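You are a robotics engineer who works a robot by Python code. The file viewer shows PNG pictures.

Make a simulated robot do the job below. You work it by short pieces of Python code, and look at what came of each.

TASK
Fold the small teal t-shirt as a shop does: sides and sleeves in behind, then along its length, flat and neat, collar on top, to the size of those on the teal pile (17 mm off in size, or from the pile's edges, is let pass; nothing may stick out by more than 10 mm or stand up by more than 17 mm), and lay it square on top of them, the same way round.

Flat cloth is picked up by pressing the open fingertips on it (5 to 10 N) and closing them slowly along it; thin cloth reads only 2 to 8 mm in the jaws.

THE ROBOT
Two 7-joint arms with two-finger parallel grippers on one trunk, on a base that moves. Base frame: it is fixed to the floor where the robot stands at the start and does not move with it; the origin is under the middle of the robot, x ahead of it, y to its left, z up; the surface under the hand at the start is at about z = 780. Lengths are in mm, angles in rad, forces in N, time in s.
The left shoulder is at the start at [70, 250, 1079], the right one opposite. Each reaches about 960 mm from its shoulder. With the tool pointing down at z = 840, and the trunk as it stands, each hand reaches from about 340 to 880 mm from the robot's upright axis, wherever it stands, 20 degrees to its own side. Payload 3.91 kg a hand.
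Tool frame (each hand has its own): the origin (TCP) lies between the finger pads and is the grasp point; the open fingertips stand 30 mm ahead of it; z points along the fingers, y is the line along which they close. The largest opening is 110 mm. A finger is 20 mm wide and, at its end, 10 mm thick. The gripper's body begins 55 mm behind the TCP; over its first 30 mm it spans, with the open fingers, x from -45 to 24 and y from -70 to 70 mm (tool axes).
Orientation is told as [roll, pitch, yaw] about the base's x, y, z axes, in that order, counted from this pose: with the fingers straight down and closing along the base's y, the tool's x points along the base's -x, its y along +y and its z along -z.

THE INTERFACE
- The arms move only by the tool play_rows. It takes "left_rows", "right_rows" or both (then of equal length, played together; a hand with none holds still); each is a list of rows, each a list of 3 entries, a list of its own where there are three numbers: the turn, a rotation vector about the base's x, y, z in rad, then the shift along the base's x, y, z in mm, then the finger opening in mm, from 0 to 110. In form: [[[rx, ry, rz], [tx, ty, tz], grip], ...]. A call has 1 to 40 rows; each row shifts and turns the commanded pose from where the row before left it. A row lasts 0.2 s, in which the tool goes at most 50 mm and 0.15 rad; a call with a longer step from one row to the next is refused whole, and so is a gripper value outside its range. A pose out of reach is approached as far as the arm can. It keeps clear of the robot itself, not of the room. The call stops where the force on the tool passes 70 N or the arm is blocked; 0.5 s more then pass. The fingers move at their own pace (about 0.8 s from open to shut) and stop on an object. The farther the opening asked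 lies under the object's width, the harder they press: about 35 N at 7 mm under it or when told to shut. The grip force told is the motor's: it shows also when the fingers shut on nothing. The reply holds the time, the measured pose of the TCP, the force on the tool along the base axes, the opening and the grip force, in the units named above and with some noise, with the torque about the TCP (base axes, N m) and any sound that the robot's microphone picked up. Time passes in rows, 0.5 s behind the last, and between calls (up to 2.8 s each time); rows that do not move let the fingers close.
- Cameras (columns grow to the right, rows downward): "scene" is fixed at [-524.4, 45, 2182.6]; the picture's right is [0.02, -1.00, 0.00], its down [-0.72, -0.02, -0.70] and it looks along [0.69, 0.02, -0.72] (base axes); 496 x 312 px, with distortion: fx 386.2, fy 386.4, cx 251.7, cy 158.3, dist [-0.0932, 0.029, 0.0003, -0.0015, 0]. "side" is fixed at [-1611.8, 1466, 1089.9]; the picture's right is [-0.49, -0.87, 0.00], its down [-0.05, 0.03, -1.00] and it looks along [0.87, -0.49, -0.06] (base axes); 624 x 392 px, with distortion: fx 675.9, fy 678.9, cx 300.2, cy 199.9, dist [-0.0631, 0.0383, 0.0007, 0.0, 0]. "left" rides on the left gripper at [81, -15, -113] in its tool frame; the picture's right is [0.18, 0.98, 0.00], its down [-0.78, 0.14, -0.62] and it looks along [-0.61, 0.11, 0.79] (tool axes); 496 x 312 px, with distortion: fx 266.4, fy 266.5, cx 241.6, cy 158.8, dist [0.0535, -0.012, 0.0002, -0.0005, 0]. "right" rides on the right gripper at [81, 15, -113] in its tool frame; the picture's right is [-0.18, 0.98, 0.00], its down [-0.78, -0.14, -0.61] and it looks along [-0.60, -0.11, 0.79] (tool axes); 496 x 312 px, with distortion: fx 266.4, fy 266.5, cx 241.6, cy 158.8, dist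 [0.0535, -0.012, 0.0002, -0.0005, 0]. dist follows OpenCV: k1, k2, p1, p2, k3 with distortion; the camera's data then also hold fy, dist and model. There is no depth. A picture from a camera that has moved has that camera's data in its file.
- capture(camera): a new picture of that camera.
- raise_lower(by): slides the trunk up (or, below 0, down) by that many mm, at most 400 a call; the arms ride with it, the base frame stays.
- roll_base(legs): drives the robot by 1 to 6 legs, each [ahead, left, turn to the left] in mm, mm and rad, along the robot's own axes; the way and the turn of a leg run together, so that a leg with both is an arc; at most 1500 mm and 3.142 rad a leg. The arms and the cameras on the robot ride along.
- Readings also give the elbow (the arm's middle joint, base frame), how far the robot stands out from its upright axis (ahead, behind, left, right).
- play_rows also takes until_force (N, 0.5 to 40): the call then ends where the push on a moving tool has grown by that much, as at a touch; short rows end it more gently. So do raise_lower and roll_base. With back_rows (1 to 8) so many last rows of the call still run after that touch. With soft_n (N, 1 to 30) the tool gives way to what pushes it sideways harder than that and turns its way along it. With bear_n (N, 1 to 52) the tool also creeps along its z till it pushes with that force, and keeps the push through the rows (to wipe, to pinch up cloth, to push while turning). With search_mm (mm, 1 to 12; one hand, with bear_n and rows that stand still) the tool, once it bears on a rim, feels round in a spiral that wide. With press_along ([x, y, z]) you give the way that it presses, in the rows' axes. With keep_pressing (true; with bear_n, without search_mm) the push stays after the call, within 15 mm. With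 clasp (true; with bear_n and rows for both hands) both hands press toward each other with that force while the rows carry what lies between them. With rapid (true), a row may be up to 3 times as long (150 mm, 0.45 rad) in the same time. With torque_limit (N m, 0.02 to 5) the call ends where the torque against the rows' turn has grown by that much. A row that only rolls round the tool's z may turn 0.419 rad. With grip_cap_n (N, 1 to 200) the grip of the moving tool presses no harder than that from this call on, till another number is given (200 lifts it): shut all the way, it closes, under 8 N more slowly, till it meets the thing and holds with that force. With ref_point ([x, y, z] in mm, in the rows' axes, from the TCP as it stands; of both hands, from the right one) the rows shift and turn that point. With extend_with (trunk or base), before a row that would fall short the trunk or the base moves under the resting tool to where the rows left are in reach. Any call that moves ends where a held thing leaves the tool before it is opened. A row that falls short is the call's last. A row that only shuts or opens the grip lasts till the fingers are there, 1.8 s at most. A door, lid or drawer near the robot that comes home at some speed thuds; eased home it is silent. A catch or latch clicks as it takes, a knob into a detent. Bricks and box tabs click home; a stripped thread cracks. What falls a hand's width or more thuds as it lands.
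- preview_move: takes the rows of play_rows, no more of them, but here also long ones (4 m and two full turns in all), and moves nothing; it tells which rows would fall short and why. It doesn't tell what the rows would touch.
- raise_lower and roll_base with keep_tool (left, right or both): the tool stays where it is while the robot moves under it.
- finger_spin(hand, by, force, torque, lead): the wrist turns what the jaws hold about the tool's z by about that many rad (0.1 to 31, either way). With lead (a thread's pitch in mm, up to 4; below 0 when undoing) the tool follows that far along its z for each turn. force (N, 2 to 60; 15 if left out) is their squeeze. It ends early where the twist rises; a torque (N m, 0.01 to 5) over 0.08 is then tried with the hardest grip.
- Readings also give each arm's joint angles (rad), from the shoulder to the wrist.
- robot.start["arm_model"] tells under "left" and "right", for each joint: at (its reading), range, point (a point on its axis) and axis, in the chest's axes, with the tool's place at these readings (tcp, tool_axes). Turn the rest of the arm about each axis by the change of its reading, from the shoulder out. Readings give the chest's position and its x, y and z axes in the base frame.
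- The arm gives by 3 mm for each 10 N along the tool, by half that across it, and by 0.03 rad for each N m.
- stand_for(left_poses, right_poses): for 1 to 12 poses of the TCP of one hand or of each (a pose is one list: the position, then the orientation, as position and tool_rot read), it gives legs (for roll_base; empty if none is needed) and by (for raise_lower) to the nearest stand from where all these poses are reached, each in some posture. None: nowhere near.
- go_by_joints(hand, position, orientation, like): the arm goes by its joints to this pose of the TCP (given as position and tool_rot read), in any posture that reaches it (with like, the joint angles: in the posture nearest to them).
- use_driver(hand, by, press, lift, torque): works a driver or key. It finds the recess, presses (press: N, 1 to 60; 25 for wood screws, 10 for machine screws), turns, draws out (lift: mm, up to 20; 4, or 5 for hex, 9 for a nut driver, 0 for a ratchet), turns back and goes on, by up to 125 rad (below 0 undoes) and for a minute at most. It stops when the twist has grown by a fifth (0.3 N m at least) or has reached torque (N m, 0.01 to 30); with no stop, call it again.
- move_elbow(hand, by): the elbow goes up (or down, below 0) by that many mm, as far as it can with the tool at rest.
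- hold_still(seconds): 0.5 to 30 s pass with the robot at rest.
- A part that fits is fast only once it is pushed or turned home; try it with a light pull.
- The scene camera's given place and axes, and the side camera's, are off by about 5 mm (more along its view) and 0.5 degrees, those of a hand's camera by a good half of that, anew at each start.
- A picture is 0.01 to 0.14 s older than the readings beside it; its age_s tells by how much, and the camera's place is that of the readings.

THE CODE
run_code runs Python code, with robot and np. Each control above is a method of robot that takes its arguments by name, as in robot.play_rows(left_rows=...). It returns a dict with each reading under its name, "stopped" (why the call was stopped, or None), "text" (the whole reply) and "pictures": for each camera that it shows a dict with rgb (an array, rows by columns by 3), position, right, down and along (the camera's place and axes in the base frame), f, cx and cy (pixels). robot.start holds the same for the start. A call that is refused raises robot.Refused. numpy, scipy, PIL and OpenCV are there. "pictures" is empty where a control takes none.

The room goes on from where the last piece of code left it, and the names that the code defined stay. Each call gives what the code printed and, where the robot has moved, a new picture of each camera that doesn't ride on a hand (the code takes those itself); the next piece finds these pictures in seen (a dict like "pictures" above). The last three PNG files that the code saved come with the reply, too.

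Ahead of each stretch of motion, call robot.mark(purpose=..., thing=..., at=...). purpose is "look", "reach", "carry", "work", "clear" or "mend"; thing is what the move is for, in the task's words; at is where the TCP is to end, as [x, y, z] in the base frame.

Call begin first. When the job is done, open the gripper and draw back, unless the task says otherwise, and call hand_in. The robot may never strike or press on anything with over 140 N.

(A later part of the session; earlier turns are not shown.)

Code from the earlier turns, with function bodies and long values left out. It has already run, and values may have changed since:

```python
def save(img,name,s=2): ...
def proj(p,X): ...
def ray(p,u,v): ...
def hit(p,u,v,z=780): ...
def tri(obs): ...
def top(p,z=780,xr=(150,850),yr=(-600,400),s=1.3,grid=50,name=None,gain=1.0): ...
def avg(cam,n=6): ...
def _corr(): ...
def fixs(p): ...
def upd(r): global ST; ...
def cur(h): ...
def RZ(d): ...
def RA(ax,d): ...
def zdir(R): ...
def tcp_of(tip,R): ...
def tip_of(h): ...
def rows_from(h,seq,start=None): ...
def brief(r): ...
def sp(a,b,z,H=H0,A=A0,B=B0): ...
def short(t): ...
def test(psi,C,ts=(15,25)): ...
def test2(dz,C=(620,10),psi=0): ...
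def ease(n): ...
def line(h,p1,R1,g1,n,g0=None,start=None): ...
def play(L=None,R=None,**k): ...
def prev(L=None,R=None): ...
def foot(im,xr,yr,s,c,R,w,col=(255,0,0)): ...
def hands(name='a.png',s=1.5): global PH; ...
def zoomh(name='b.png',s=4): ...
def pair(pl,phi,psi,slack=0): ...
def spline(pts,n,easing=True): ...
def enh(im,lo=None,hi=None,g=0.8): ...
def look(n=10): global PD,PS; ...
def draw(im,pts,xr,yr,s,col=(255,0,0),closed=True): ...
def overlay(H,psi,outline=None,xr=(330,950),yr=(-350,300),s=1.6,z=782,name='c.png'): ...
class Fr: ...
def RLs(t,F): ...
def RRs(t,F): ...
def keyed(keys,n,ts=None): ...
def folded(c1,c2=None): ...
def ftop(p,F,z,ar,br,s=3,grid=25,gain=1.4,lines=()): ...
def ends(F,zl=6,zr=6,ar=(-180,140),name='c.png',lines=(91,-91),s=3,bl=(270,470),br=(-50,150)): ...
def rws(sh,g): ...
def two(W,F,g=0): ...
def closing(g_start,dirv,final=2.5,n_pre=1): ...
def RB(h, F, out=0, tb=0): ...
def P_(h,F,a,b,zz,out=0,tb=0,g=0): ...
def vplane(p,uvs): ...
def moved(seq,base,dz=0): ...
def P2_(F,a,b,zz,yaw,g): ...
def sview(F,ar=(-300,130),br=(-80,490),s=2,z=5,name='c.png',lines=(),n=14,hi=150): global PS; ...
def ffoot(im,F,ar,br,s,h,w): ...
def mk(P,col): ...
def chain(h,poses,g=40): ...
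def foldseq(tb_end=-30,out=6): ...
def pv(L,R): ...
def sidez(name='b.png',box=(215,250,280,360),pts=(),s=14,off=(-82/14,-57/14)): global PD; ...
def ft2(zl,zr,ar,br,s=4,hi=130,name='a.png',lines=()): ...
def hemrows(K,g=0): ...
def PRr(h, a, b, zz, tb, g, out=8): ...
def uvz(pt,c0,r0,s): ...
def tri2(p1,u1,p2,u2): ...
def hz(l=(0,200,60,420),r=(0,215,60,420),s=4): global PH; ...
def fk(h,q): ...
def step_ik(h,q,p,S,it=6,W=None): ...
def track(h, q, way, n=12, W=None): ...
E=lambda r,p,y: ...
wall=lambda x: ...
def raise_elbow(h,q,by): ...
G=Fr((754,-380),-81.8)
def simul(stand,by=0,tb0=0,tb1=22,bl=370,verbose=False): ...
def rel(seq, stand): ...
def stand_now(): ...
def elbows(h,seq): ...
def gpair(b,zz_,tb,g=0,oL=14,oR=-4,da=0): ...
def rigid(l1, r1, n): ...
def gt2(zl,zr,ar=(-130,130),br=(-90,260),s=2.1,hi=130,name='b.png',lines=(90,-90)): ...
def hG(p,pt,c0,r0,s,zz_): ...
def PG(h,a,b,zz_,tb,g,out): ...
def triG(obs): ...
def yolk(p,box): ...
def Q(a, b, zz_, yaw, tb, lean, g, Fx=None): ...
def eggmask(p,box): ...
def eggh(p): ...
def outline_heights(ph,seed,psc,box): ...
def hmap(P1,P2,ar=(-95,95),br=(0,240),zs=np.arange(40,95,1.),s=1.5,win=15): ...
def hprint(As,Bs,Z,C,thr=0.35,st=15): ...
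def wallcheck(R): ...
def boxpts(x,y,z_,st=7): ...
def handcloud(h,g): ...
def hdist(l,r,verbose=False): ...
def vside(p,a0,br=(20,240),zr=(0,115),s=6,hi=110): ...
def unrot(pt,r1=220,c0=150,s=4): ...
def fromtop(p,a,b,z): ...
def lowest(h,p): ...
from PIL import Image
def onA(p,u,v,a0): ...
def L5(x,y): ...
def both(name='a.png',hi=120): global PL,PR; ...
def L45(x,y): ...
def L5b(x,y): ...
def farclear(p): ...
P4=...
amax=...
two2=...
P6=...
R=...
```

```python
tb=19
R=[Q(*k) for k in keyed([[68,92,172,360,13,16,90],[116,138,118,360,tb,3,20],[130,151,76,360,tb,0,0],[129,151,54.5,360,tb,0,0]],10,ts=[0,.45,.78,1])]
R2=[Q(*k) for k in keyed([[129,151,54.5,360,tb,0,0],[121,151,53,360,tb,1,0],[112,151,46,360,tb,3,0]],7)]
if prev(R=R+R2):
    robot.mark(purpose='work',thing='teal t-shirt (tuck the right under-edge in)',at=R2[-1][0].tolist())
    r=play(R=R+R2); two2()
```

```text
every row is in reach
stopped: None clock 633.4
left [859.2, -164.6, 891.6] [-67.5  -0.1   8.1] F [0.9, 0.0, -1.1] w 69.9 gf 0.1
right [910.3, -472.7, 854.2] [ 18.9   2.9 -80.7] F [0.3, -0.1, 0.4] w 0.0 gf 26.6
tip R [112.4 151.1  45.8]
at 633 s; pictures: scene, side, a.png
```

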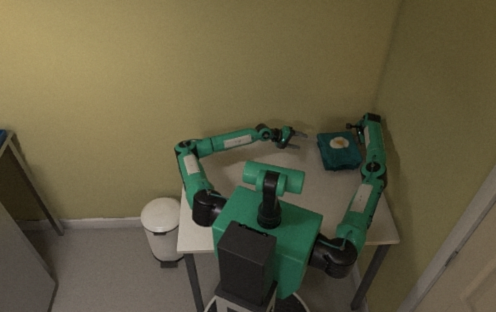

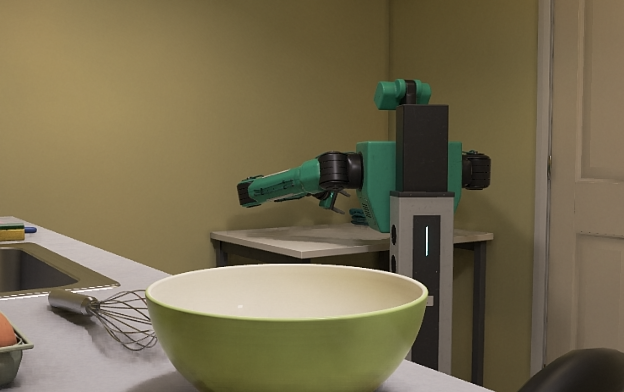

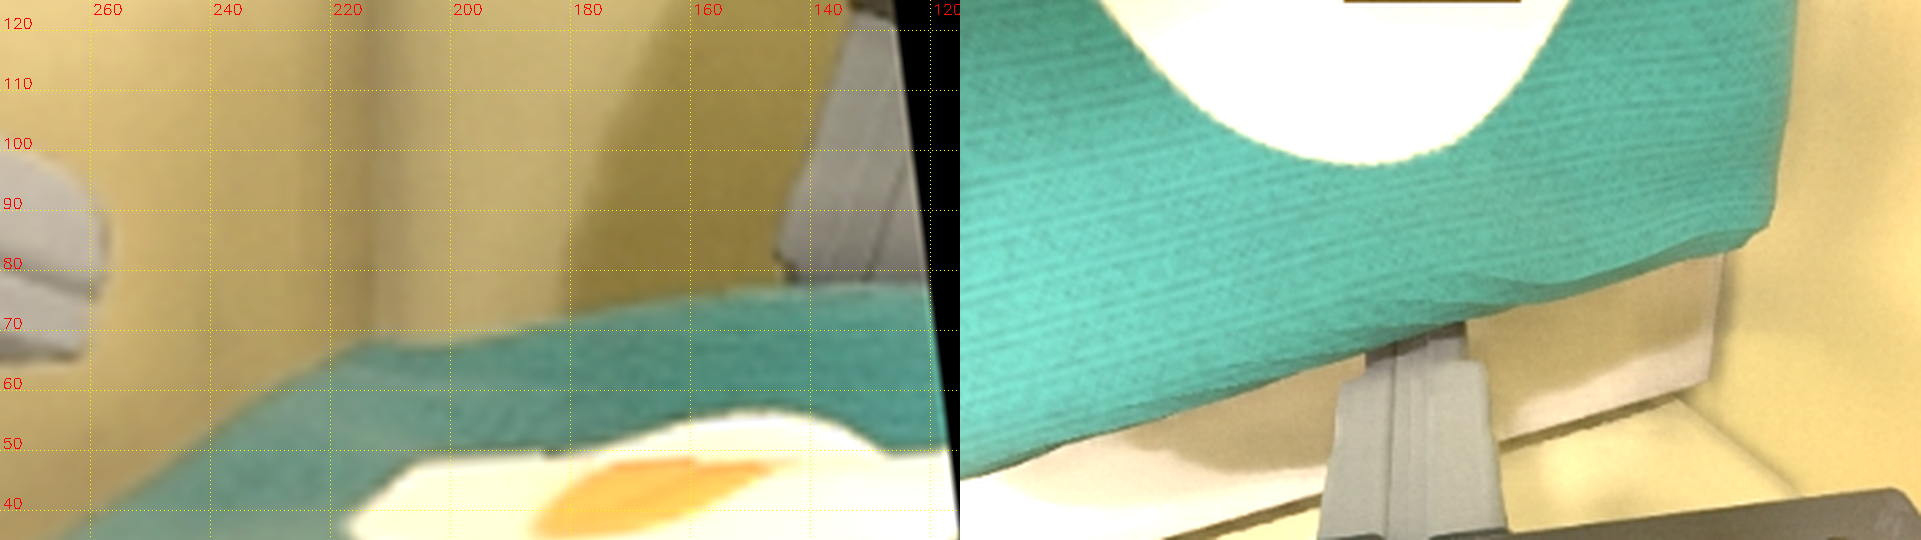

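```python
R=[Q(*k) for k in keyed([[112,151,46,360,19,3,0],[122,151,46.5,360,19,1,0],[130,151,54,360,19,0,0],[124,142,102,360,19,2,10],[68,100,172,360,14,16,90]],14,ts=[0,.22,.4,.62,1])]
wallcheck(R)
if prev(R=R):
    robot.mark(purpose='clear',thing='teal t-shirt (right hand opens and draws back)',at=R[-1][0].tolist())
    r=play(R=R); P7=avg('right',10); PL=avg('left',8)
    ims=[]
    for z in (45,65):
        row=[]
        for P in (P6,P7):
            q=dict(P); q['rgb']=enh(q['rgb'],hi=100); row.append(ftop(q,G,z,(60,135),(10,245),4,grid=10,gain=1,lines=(110,116)))
        ims.append(np.hstack(row))
    Image.fromarray(np.vstack(ims)).save('b.png')
    a=np.array(Image.fromarray(enh(P7['rgb'],hi=100)[0:180,90:400]).resize((930,540),Image.LANCZOS))
    b=vside(PL,100,br=(115,275),zr=(35,125),s=6)
    Image.fromarray(np.hstack([b[:540],a])).save('a.png')
```

```text
elbow clear 56 cam clear 137 wrist clear 15 err 0.0
every row is in reach
stopped: None clock 637.3
left [859.3, -164.6, 891.5] [-67.5  -0.1   8.1] F [0.7, 0.3, -1.0] w 69.9 gf 0.1
right [857.0, -441.5, 979.3] [ 14.5  15.7 -78.1] F [-0.1, -0.4, 0.4] w 90.3 gf 0.0
at 637 s; pictures: scene, side, b.png, a.png
```

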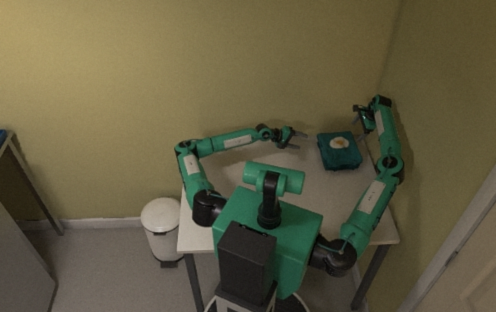

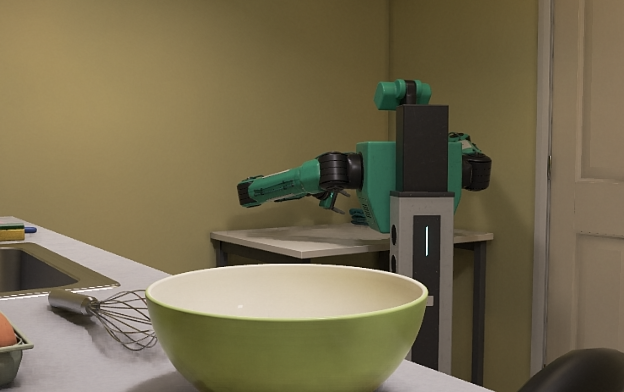

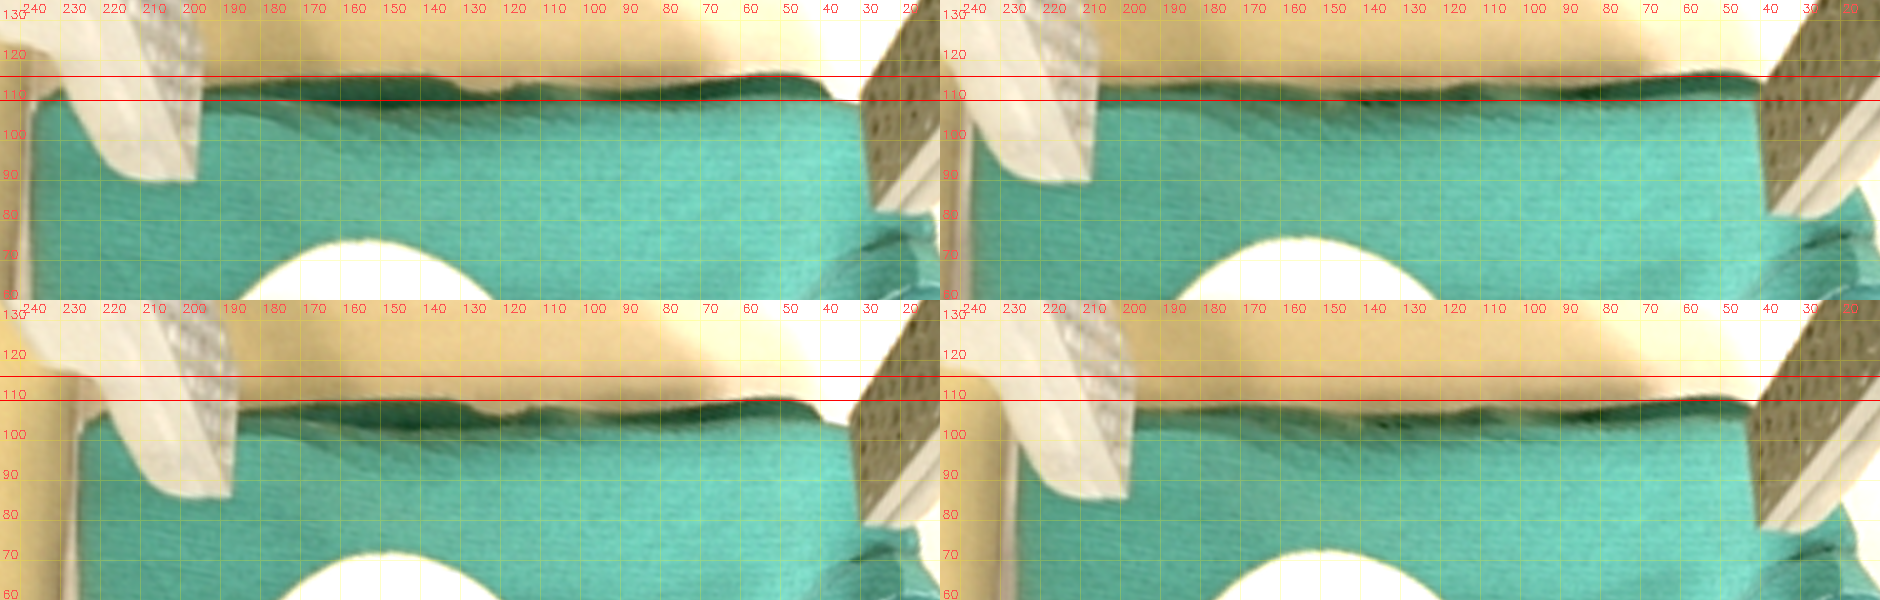

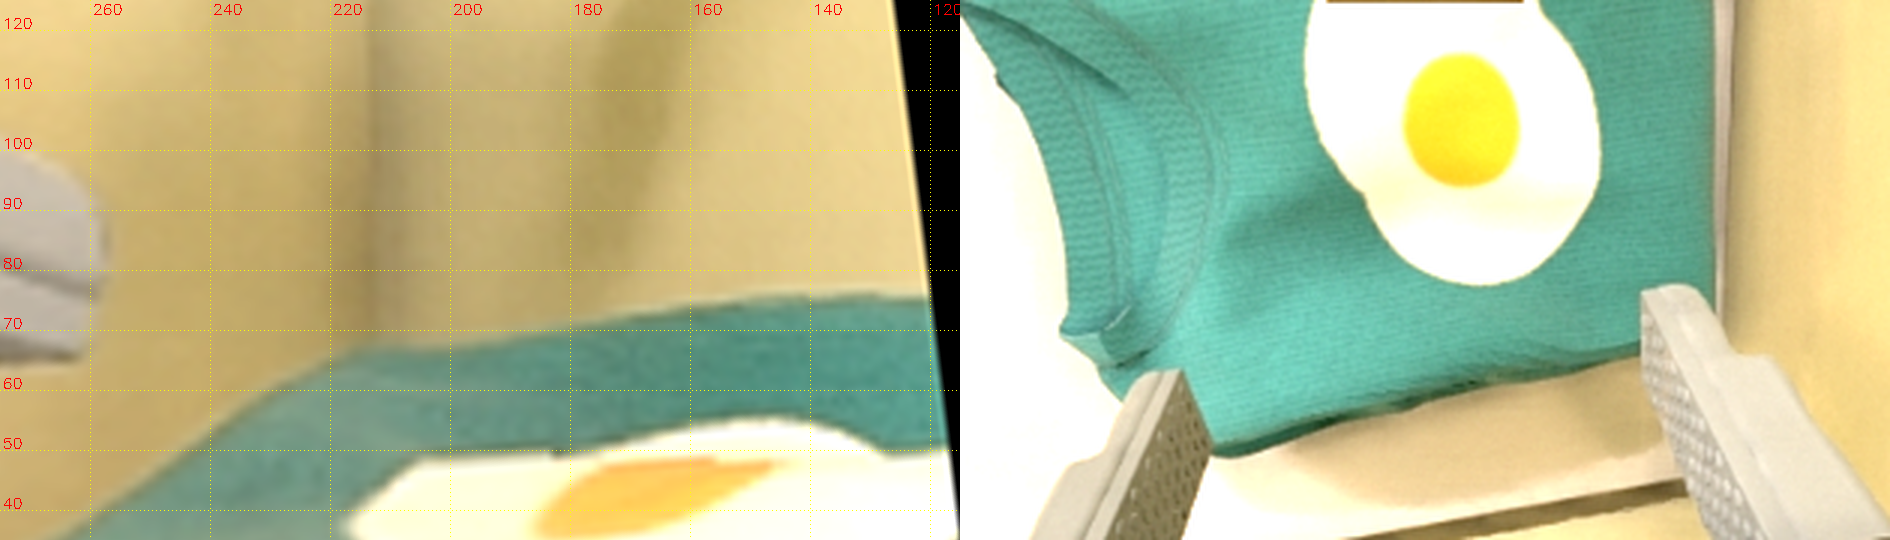

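```python
tb=14
R=[Q(*k) for k in keyed([[68,100,172,360,14,16,90],[98,129,112,360,tb,4,10],[104,135,80,360,tb,2,0],[104,135,58,360,tb,2,0]],11,ts=[0,.42,.68,1])]
wallcheck(R)
if prev(R=R):
    robot.mark(purpose='work',thing='teal t-shirt (pat the right edge flat)',at=R[-1][0].tolist())
    r=play(R=R)
    r=upd(robot.play_rows(right_rows=[rws([0,0,0],0)]*6,bear_n=6,press_along=[0,0,-1])); brief(r)
    two2()
```

```text
elbow clear 63 cam clear 155 wrist clear 21 err 0.0
every row is in reach
stopped: None clock 640.3
left [859.3, -164.5, 891.5] [-67.5  -0.1   8.2] F [0.3, 0.5, -1.1] w 69.9 gf 0.0
right [895.7, -466.6, 867.8] [ 14.1   2.1 -81.1] F [0.0, 0.1, 0.6] w 0.0 gf 27.5
stopped: None clock 641.7
left [859.2, -164.4, 891.6] [-67.5  -0.1   8.2] F [0.5, 0.4, -1.2] w 69.9 gf 0.0
right [895.6, -466.5, 857.3] [ 14.2   2.1 -81.2] F [-0.2, -0.1, 3.4] w 0.0 gf 27.0
tip R [104.7 135.2  48.2]
at 642 s; pictures: scene, side, a.png
```

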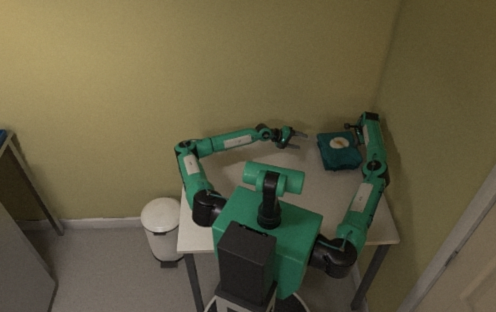

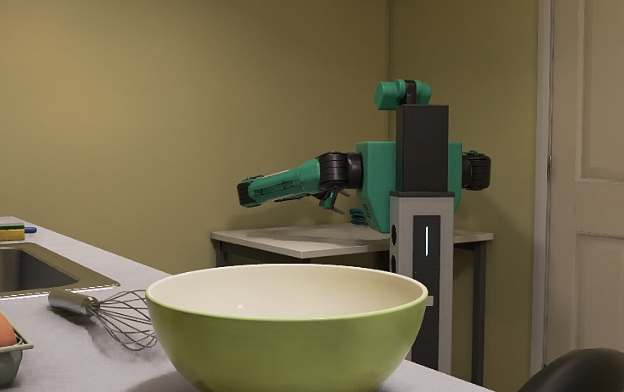

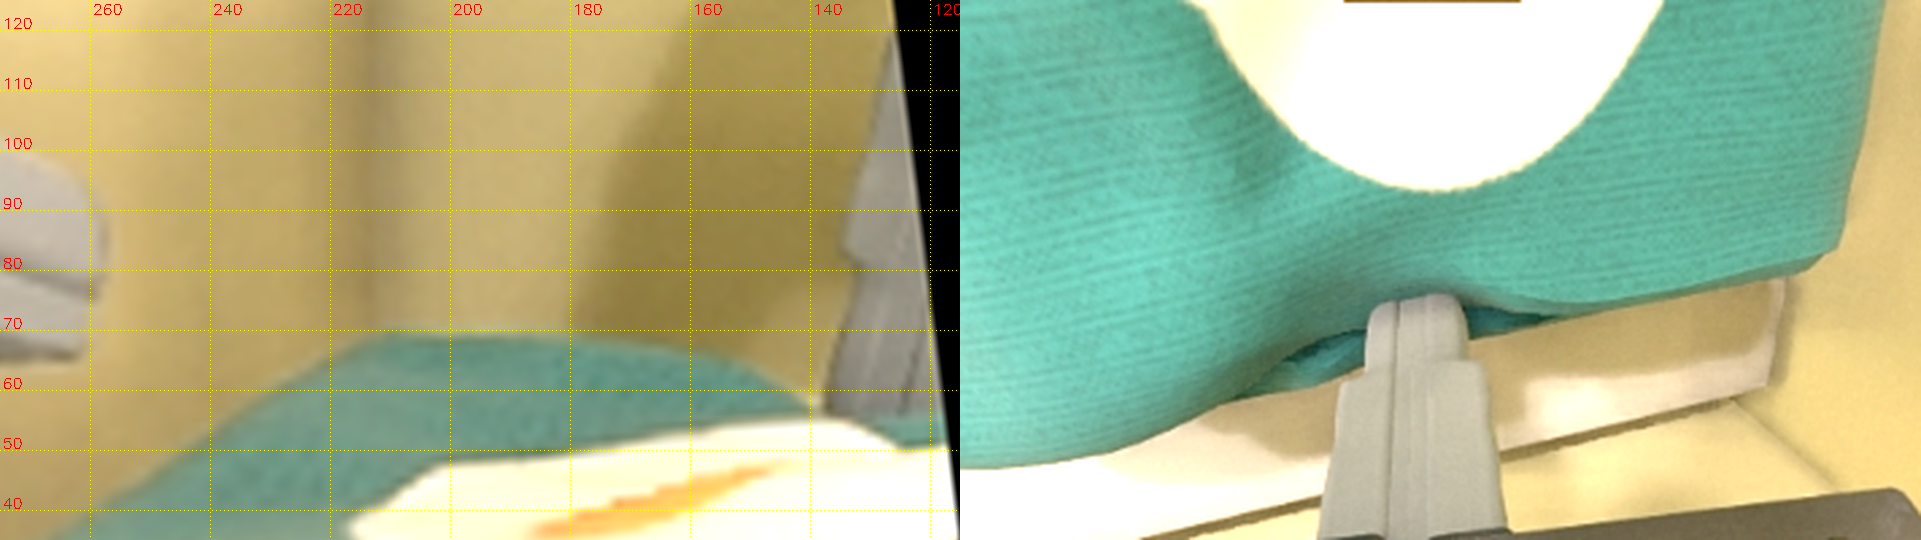

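```python
R=[Q(*k) for k in keyed([[104.5,135,49,360,14,2,0],[104.5,135,85,360,14,2,0],[96,126,125,360,14,6,35],[68,100,172,360,14,16,90]],11,ts=[0,.4,.68,1])]
wallcheck(R)
if prev(R=R):
    robot.mark(purpose='clear',thing='teal t-shirt (right hand opens and draws back)',at=R[-1][0].tolist())
    r=play(R=R); P8=avg('right',10); PL=avg('left',8)
    ims=[]
    for z in (45,65):
        row=[]
        for P in (P7,P8):
            q=dict(P); q['rgb']=enh(q['rgb'],hi=100); row.append(ftop(q,G,z,(60,135),(10,245),4,grid=10,gain=1,lines=(110,116)))
        ims.append(np.hstack(row))
    Image.fromarray(np.vstack(ims)).save('b.png')
    a=np.array(Image.fromarray(enh(P8['rgb'],hi=100)[0:180,90:400]).resize((930,540),Image.LANCZOS))
    b=vside(PL,100,br=(115,275),zr=(35,125),s=6)
    Image.fromarray(np.hstack([b[:540],a])).save('a.png')
```

```text
elbow clear 57 cam clear 154 wrist clear 18 err 0.0
every row is in reach
stopped: None clock 645.1
left [859.2, -164.7, 891.5] [-67.5  -0.1   8.1] F [0.8, 0.2, -1.3] w 69.9 gf 0.2
right [857.3, -441.8, 978.8] [ 14.4  15.3 -77.8] F [0.0, 0.1, 0.3] w 89.9 gf 0.1
at 645 s; pictures: scene, side, b.png, a.png
```

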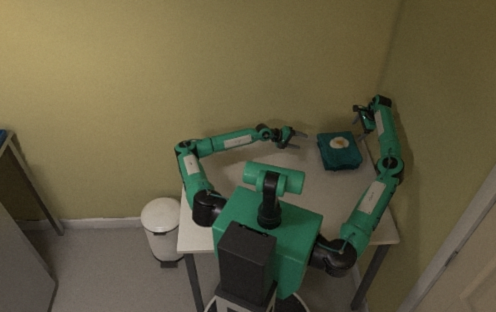

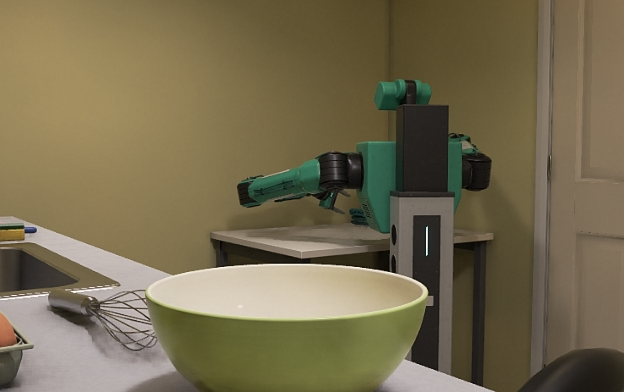

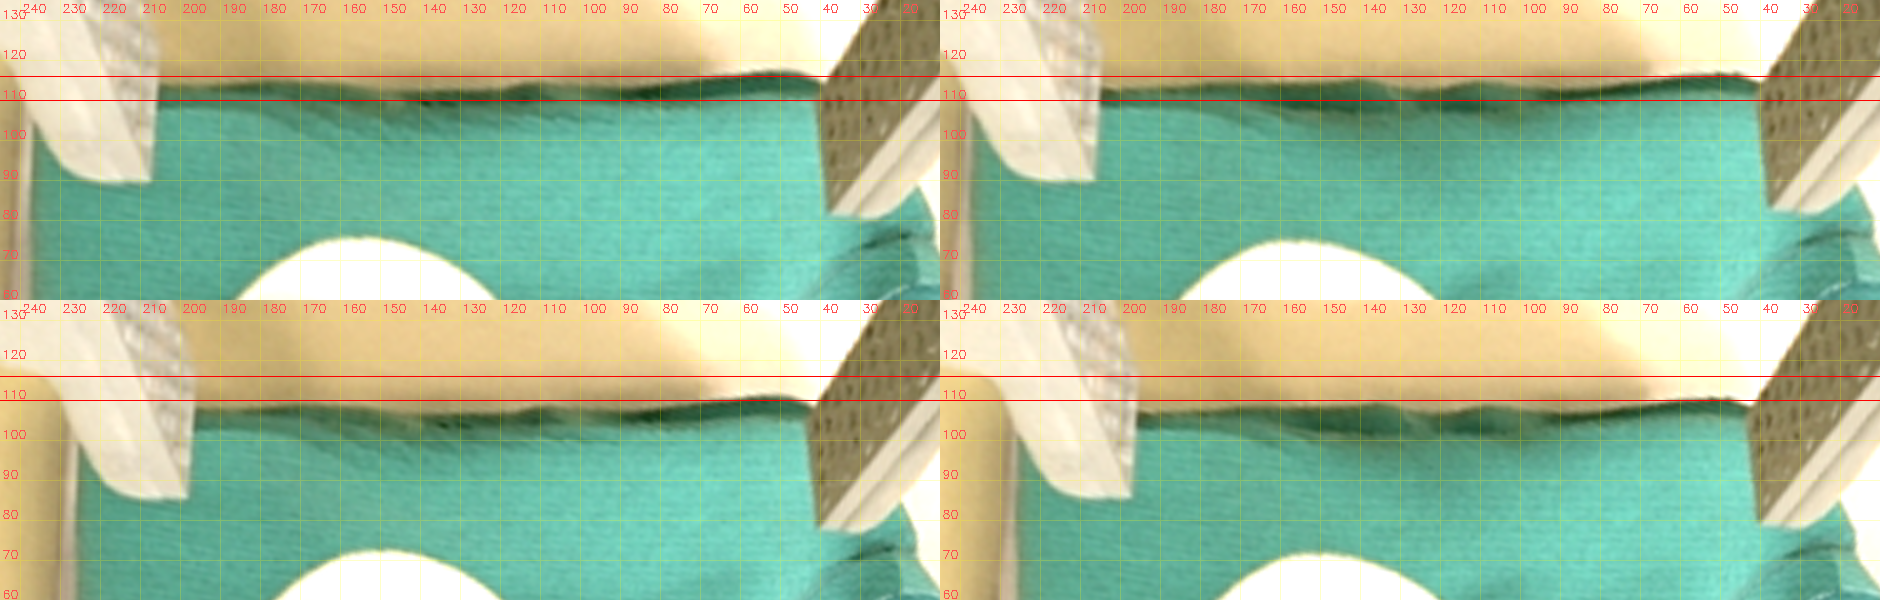

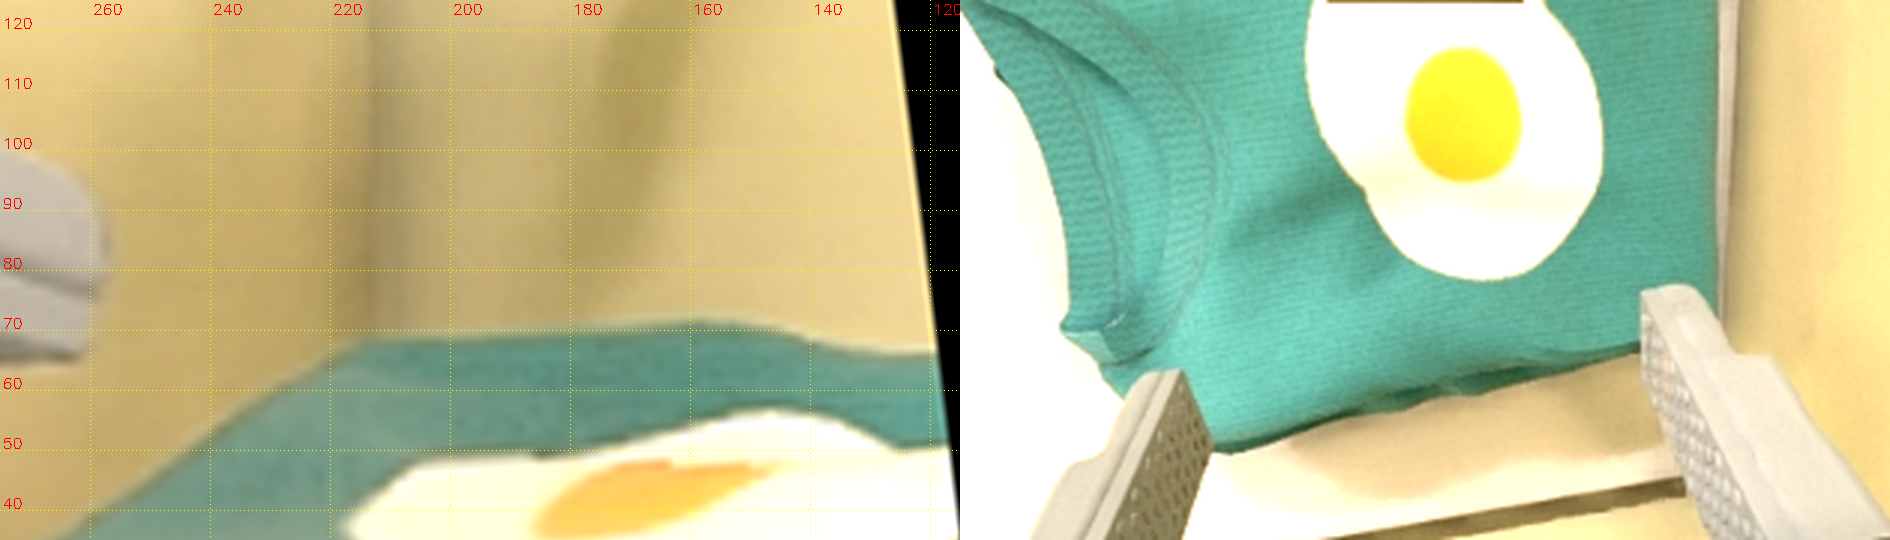

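```python
R=[Q(*k) for k in keyed([[68,100,172,360,14,16,90],[-12,96,245,360,12,20,90]],7)]
L=[Q(*k) for k in keyed([[-170,135,100,90,0,-68,70],[-225,55,125,90,0,-68,90]],7)]
wallcheck(R); print(min(hdist(l,r_)[0] for l,r_ in zip(L,R))); print([np.round(x[2]).tolist() for x in elbows('left',L)][::3])
if prev(L=L,R=R):
    robot.mark(purpose='clear',thing='teal t-shirt on the pile (both hands draw back)',at=R[-1][0].tolist())
    r=play(L=L,R=R); P9=avg('right',10); PL=avg('left',10)
    q=dict(P9); q['rgb']=enh(q['rgb'],hi=120)
    Image.fromarray(np.hstack([ftop(q,G,z,(-105,140),(-20,255),3.3,gain=1,lines=(-76,-68,110)) for z in (45,60)])).save('b.png')
    Image.fromarray(enh(PL['rgb'],hi=110)[0:200,140:350]).resize((1155,1100),Image.LANCZOS).save('a.png')
    Image.fromarray(np.vstack([vside(PL,100,br=(-15,255),zr=(35,105),s=6),vside(PL,-70,br=(-15,255),zr=(-5,105),s=6)])).save('c.png')
```

```text
elbow clear 57 cam clear 160 wrist clear 24 err 0.0
188.1
[[689.0, 361.0, 953.0], [679.0, 393.0, 969.0], [668.0, 417.0, 977.0]]
every row is in reach
stopped: None clock 647.4
left [771.9, -121.2, 916.7] [-68.3   0.2   8.4] F [0.6, 0.2, -1.3] w 91.0 gf 0.1
right [841.6, -364.2, 1051.8] [ 13.   19.5 -77.3] F [0.1, -0.1, 0.2] w 89.9 gf 0.1
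at 647 s; pictures: scene, side, b.png, a.png, c.png
```

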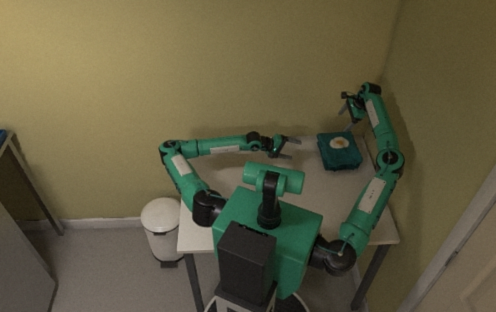

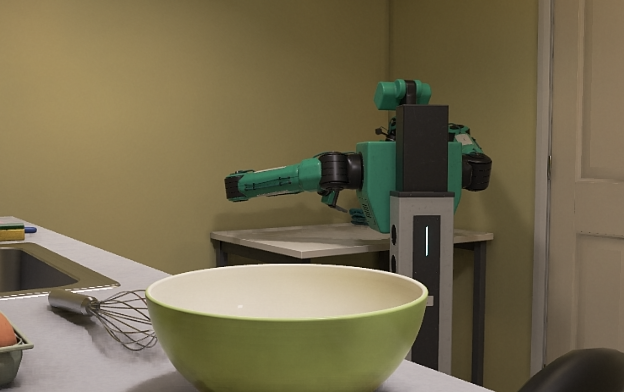

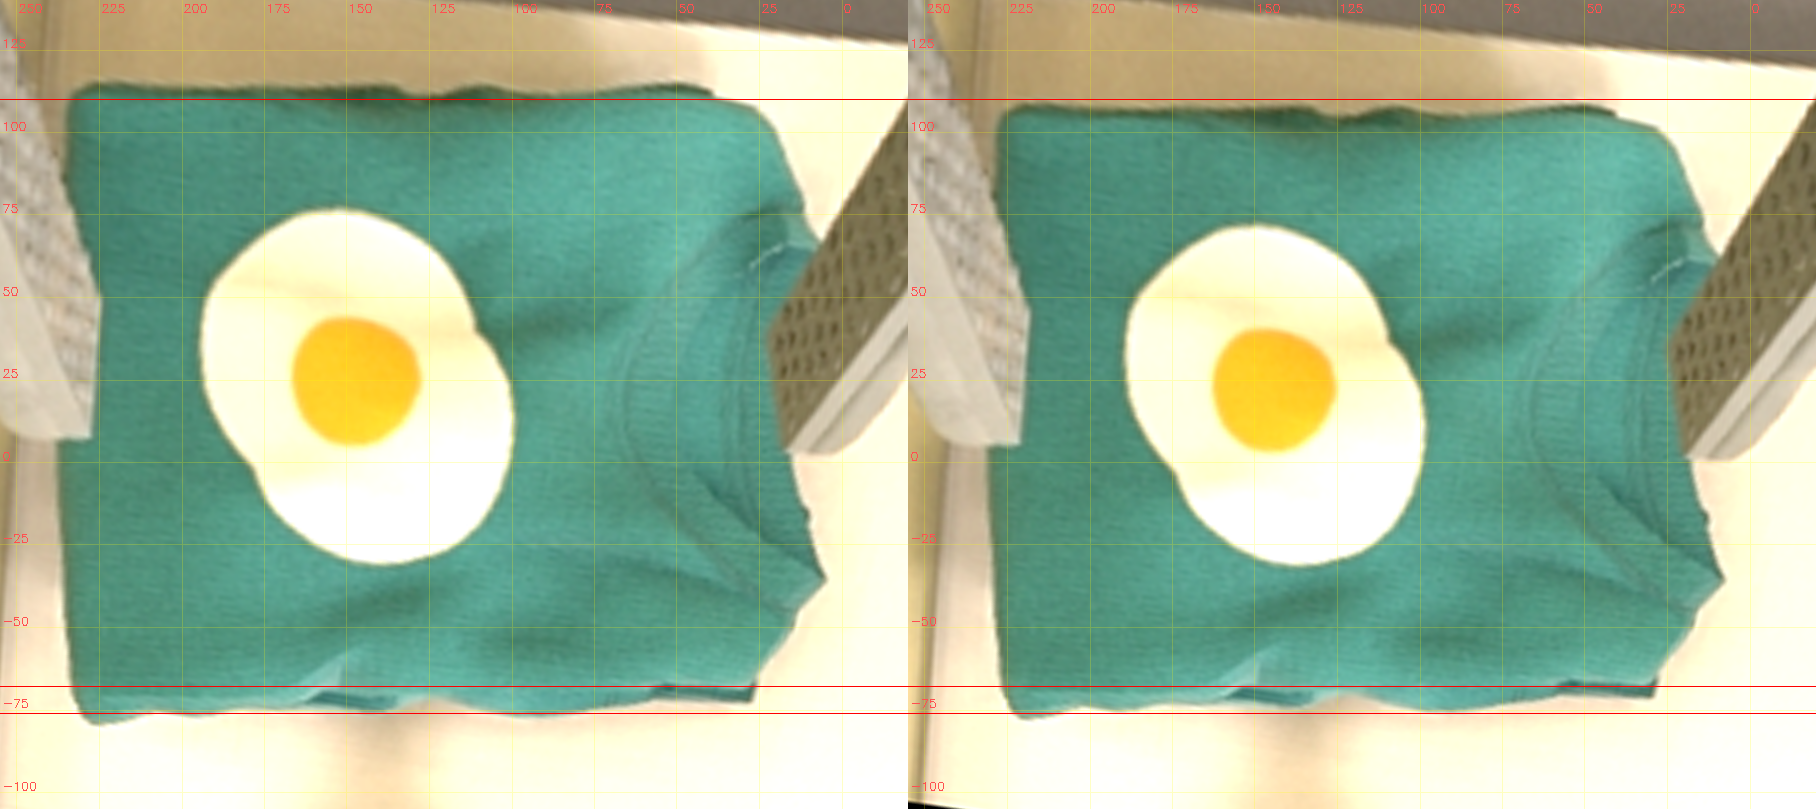

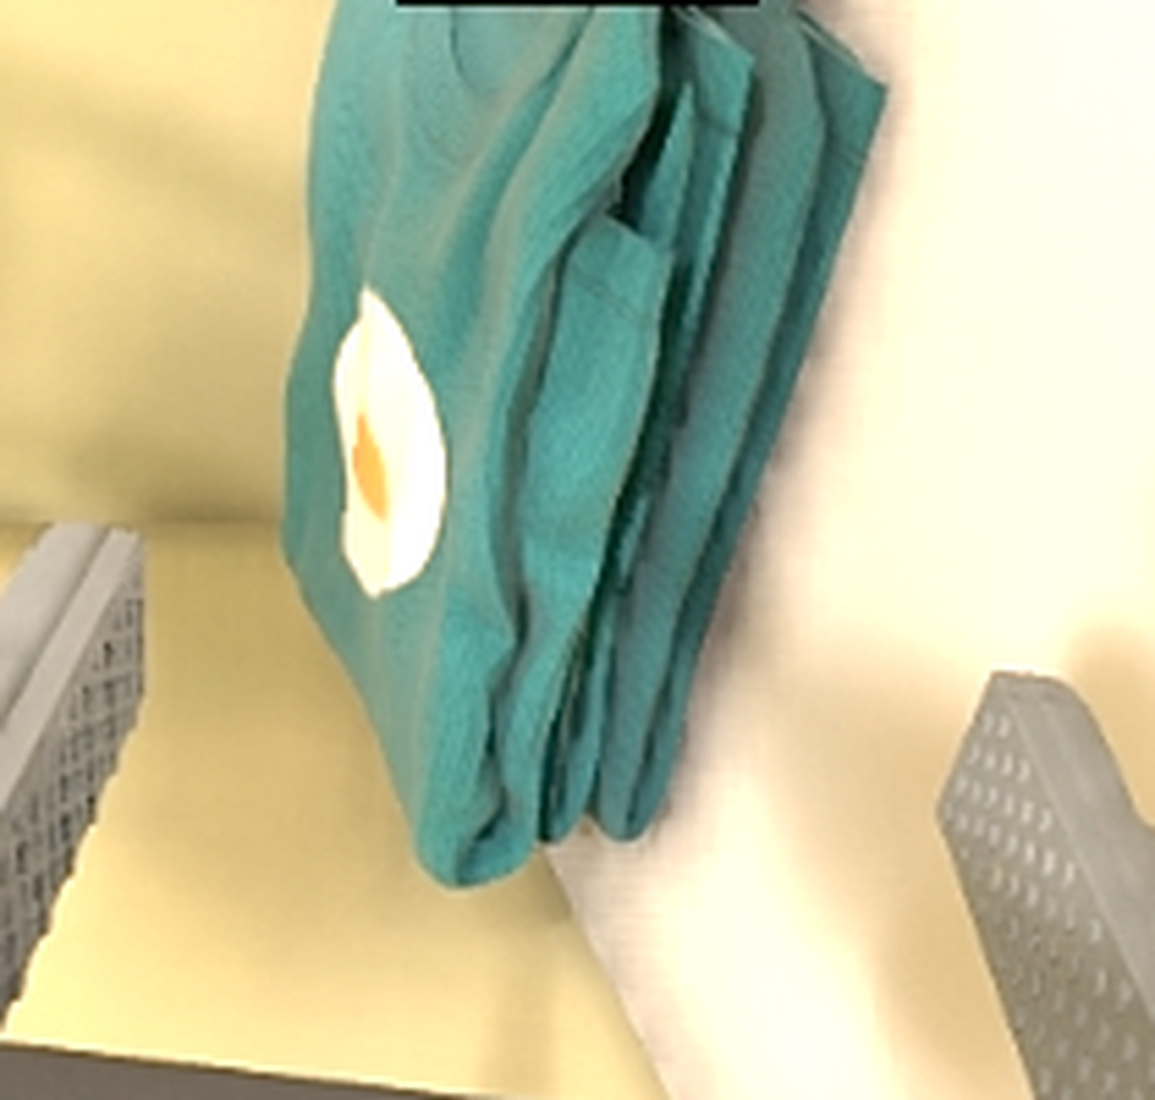

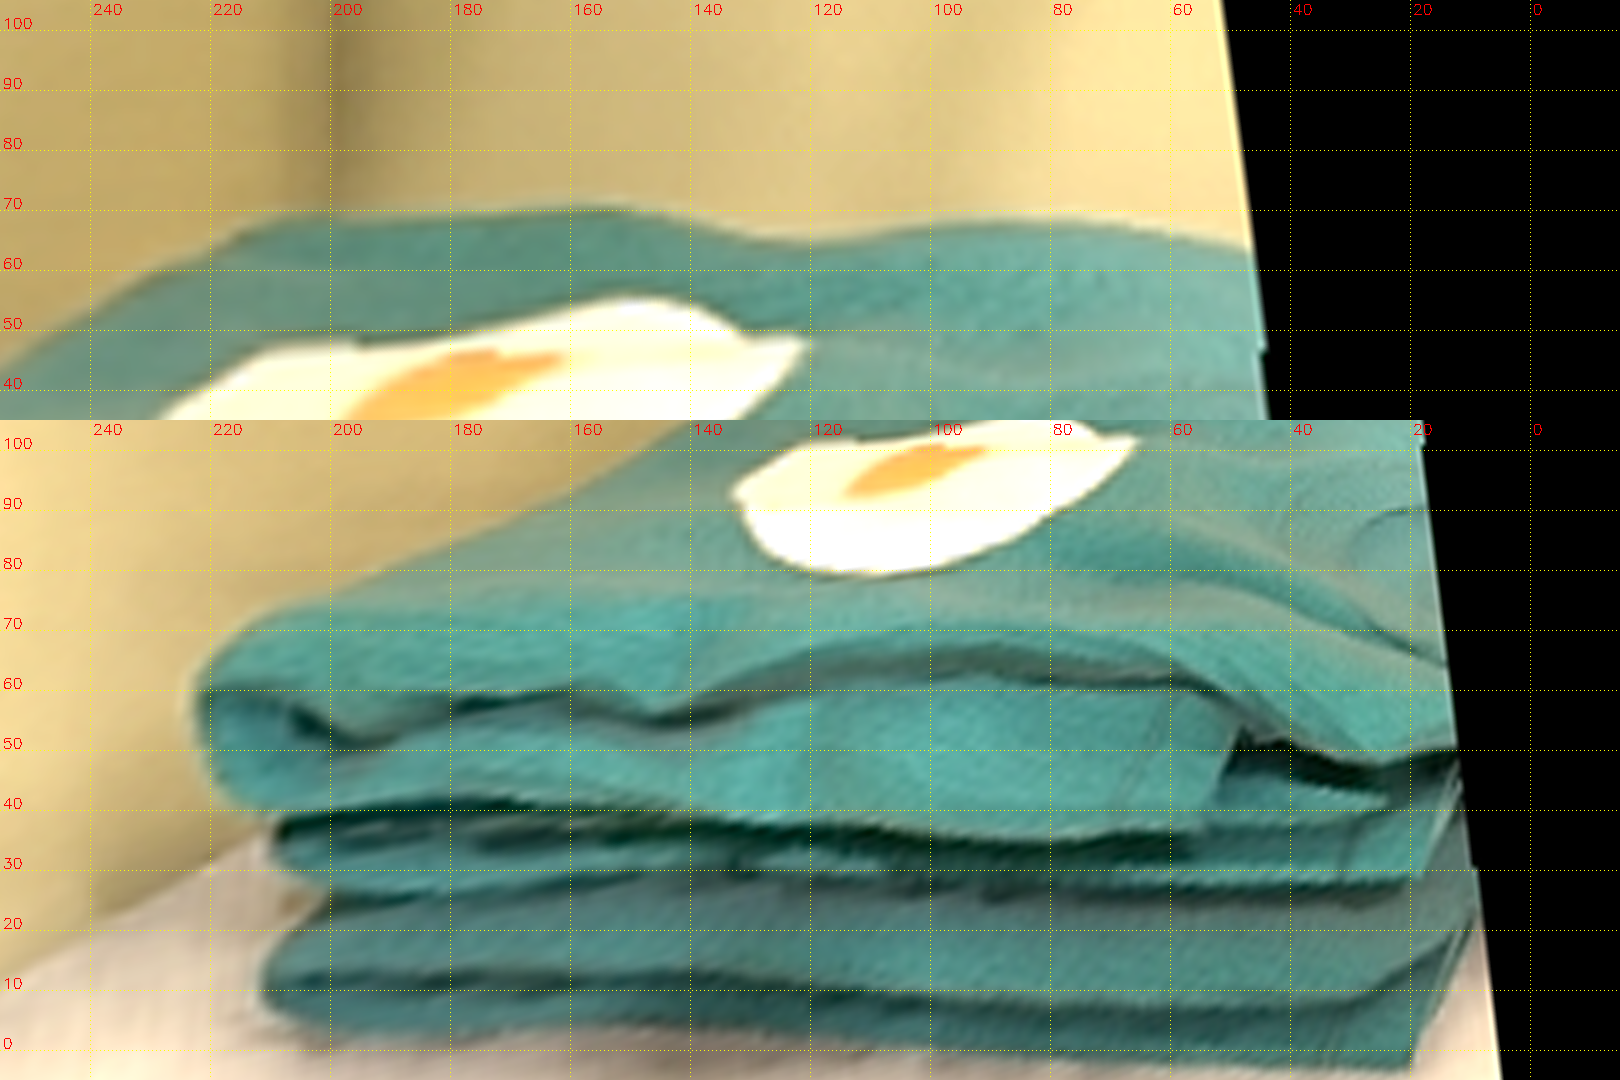

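Request:
hand_in()

```text
Handed in.
```

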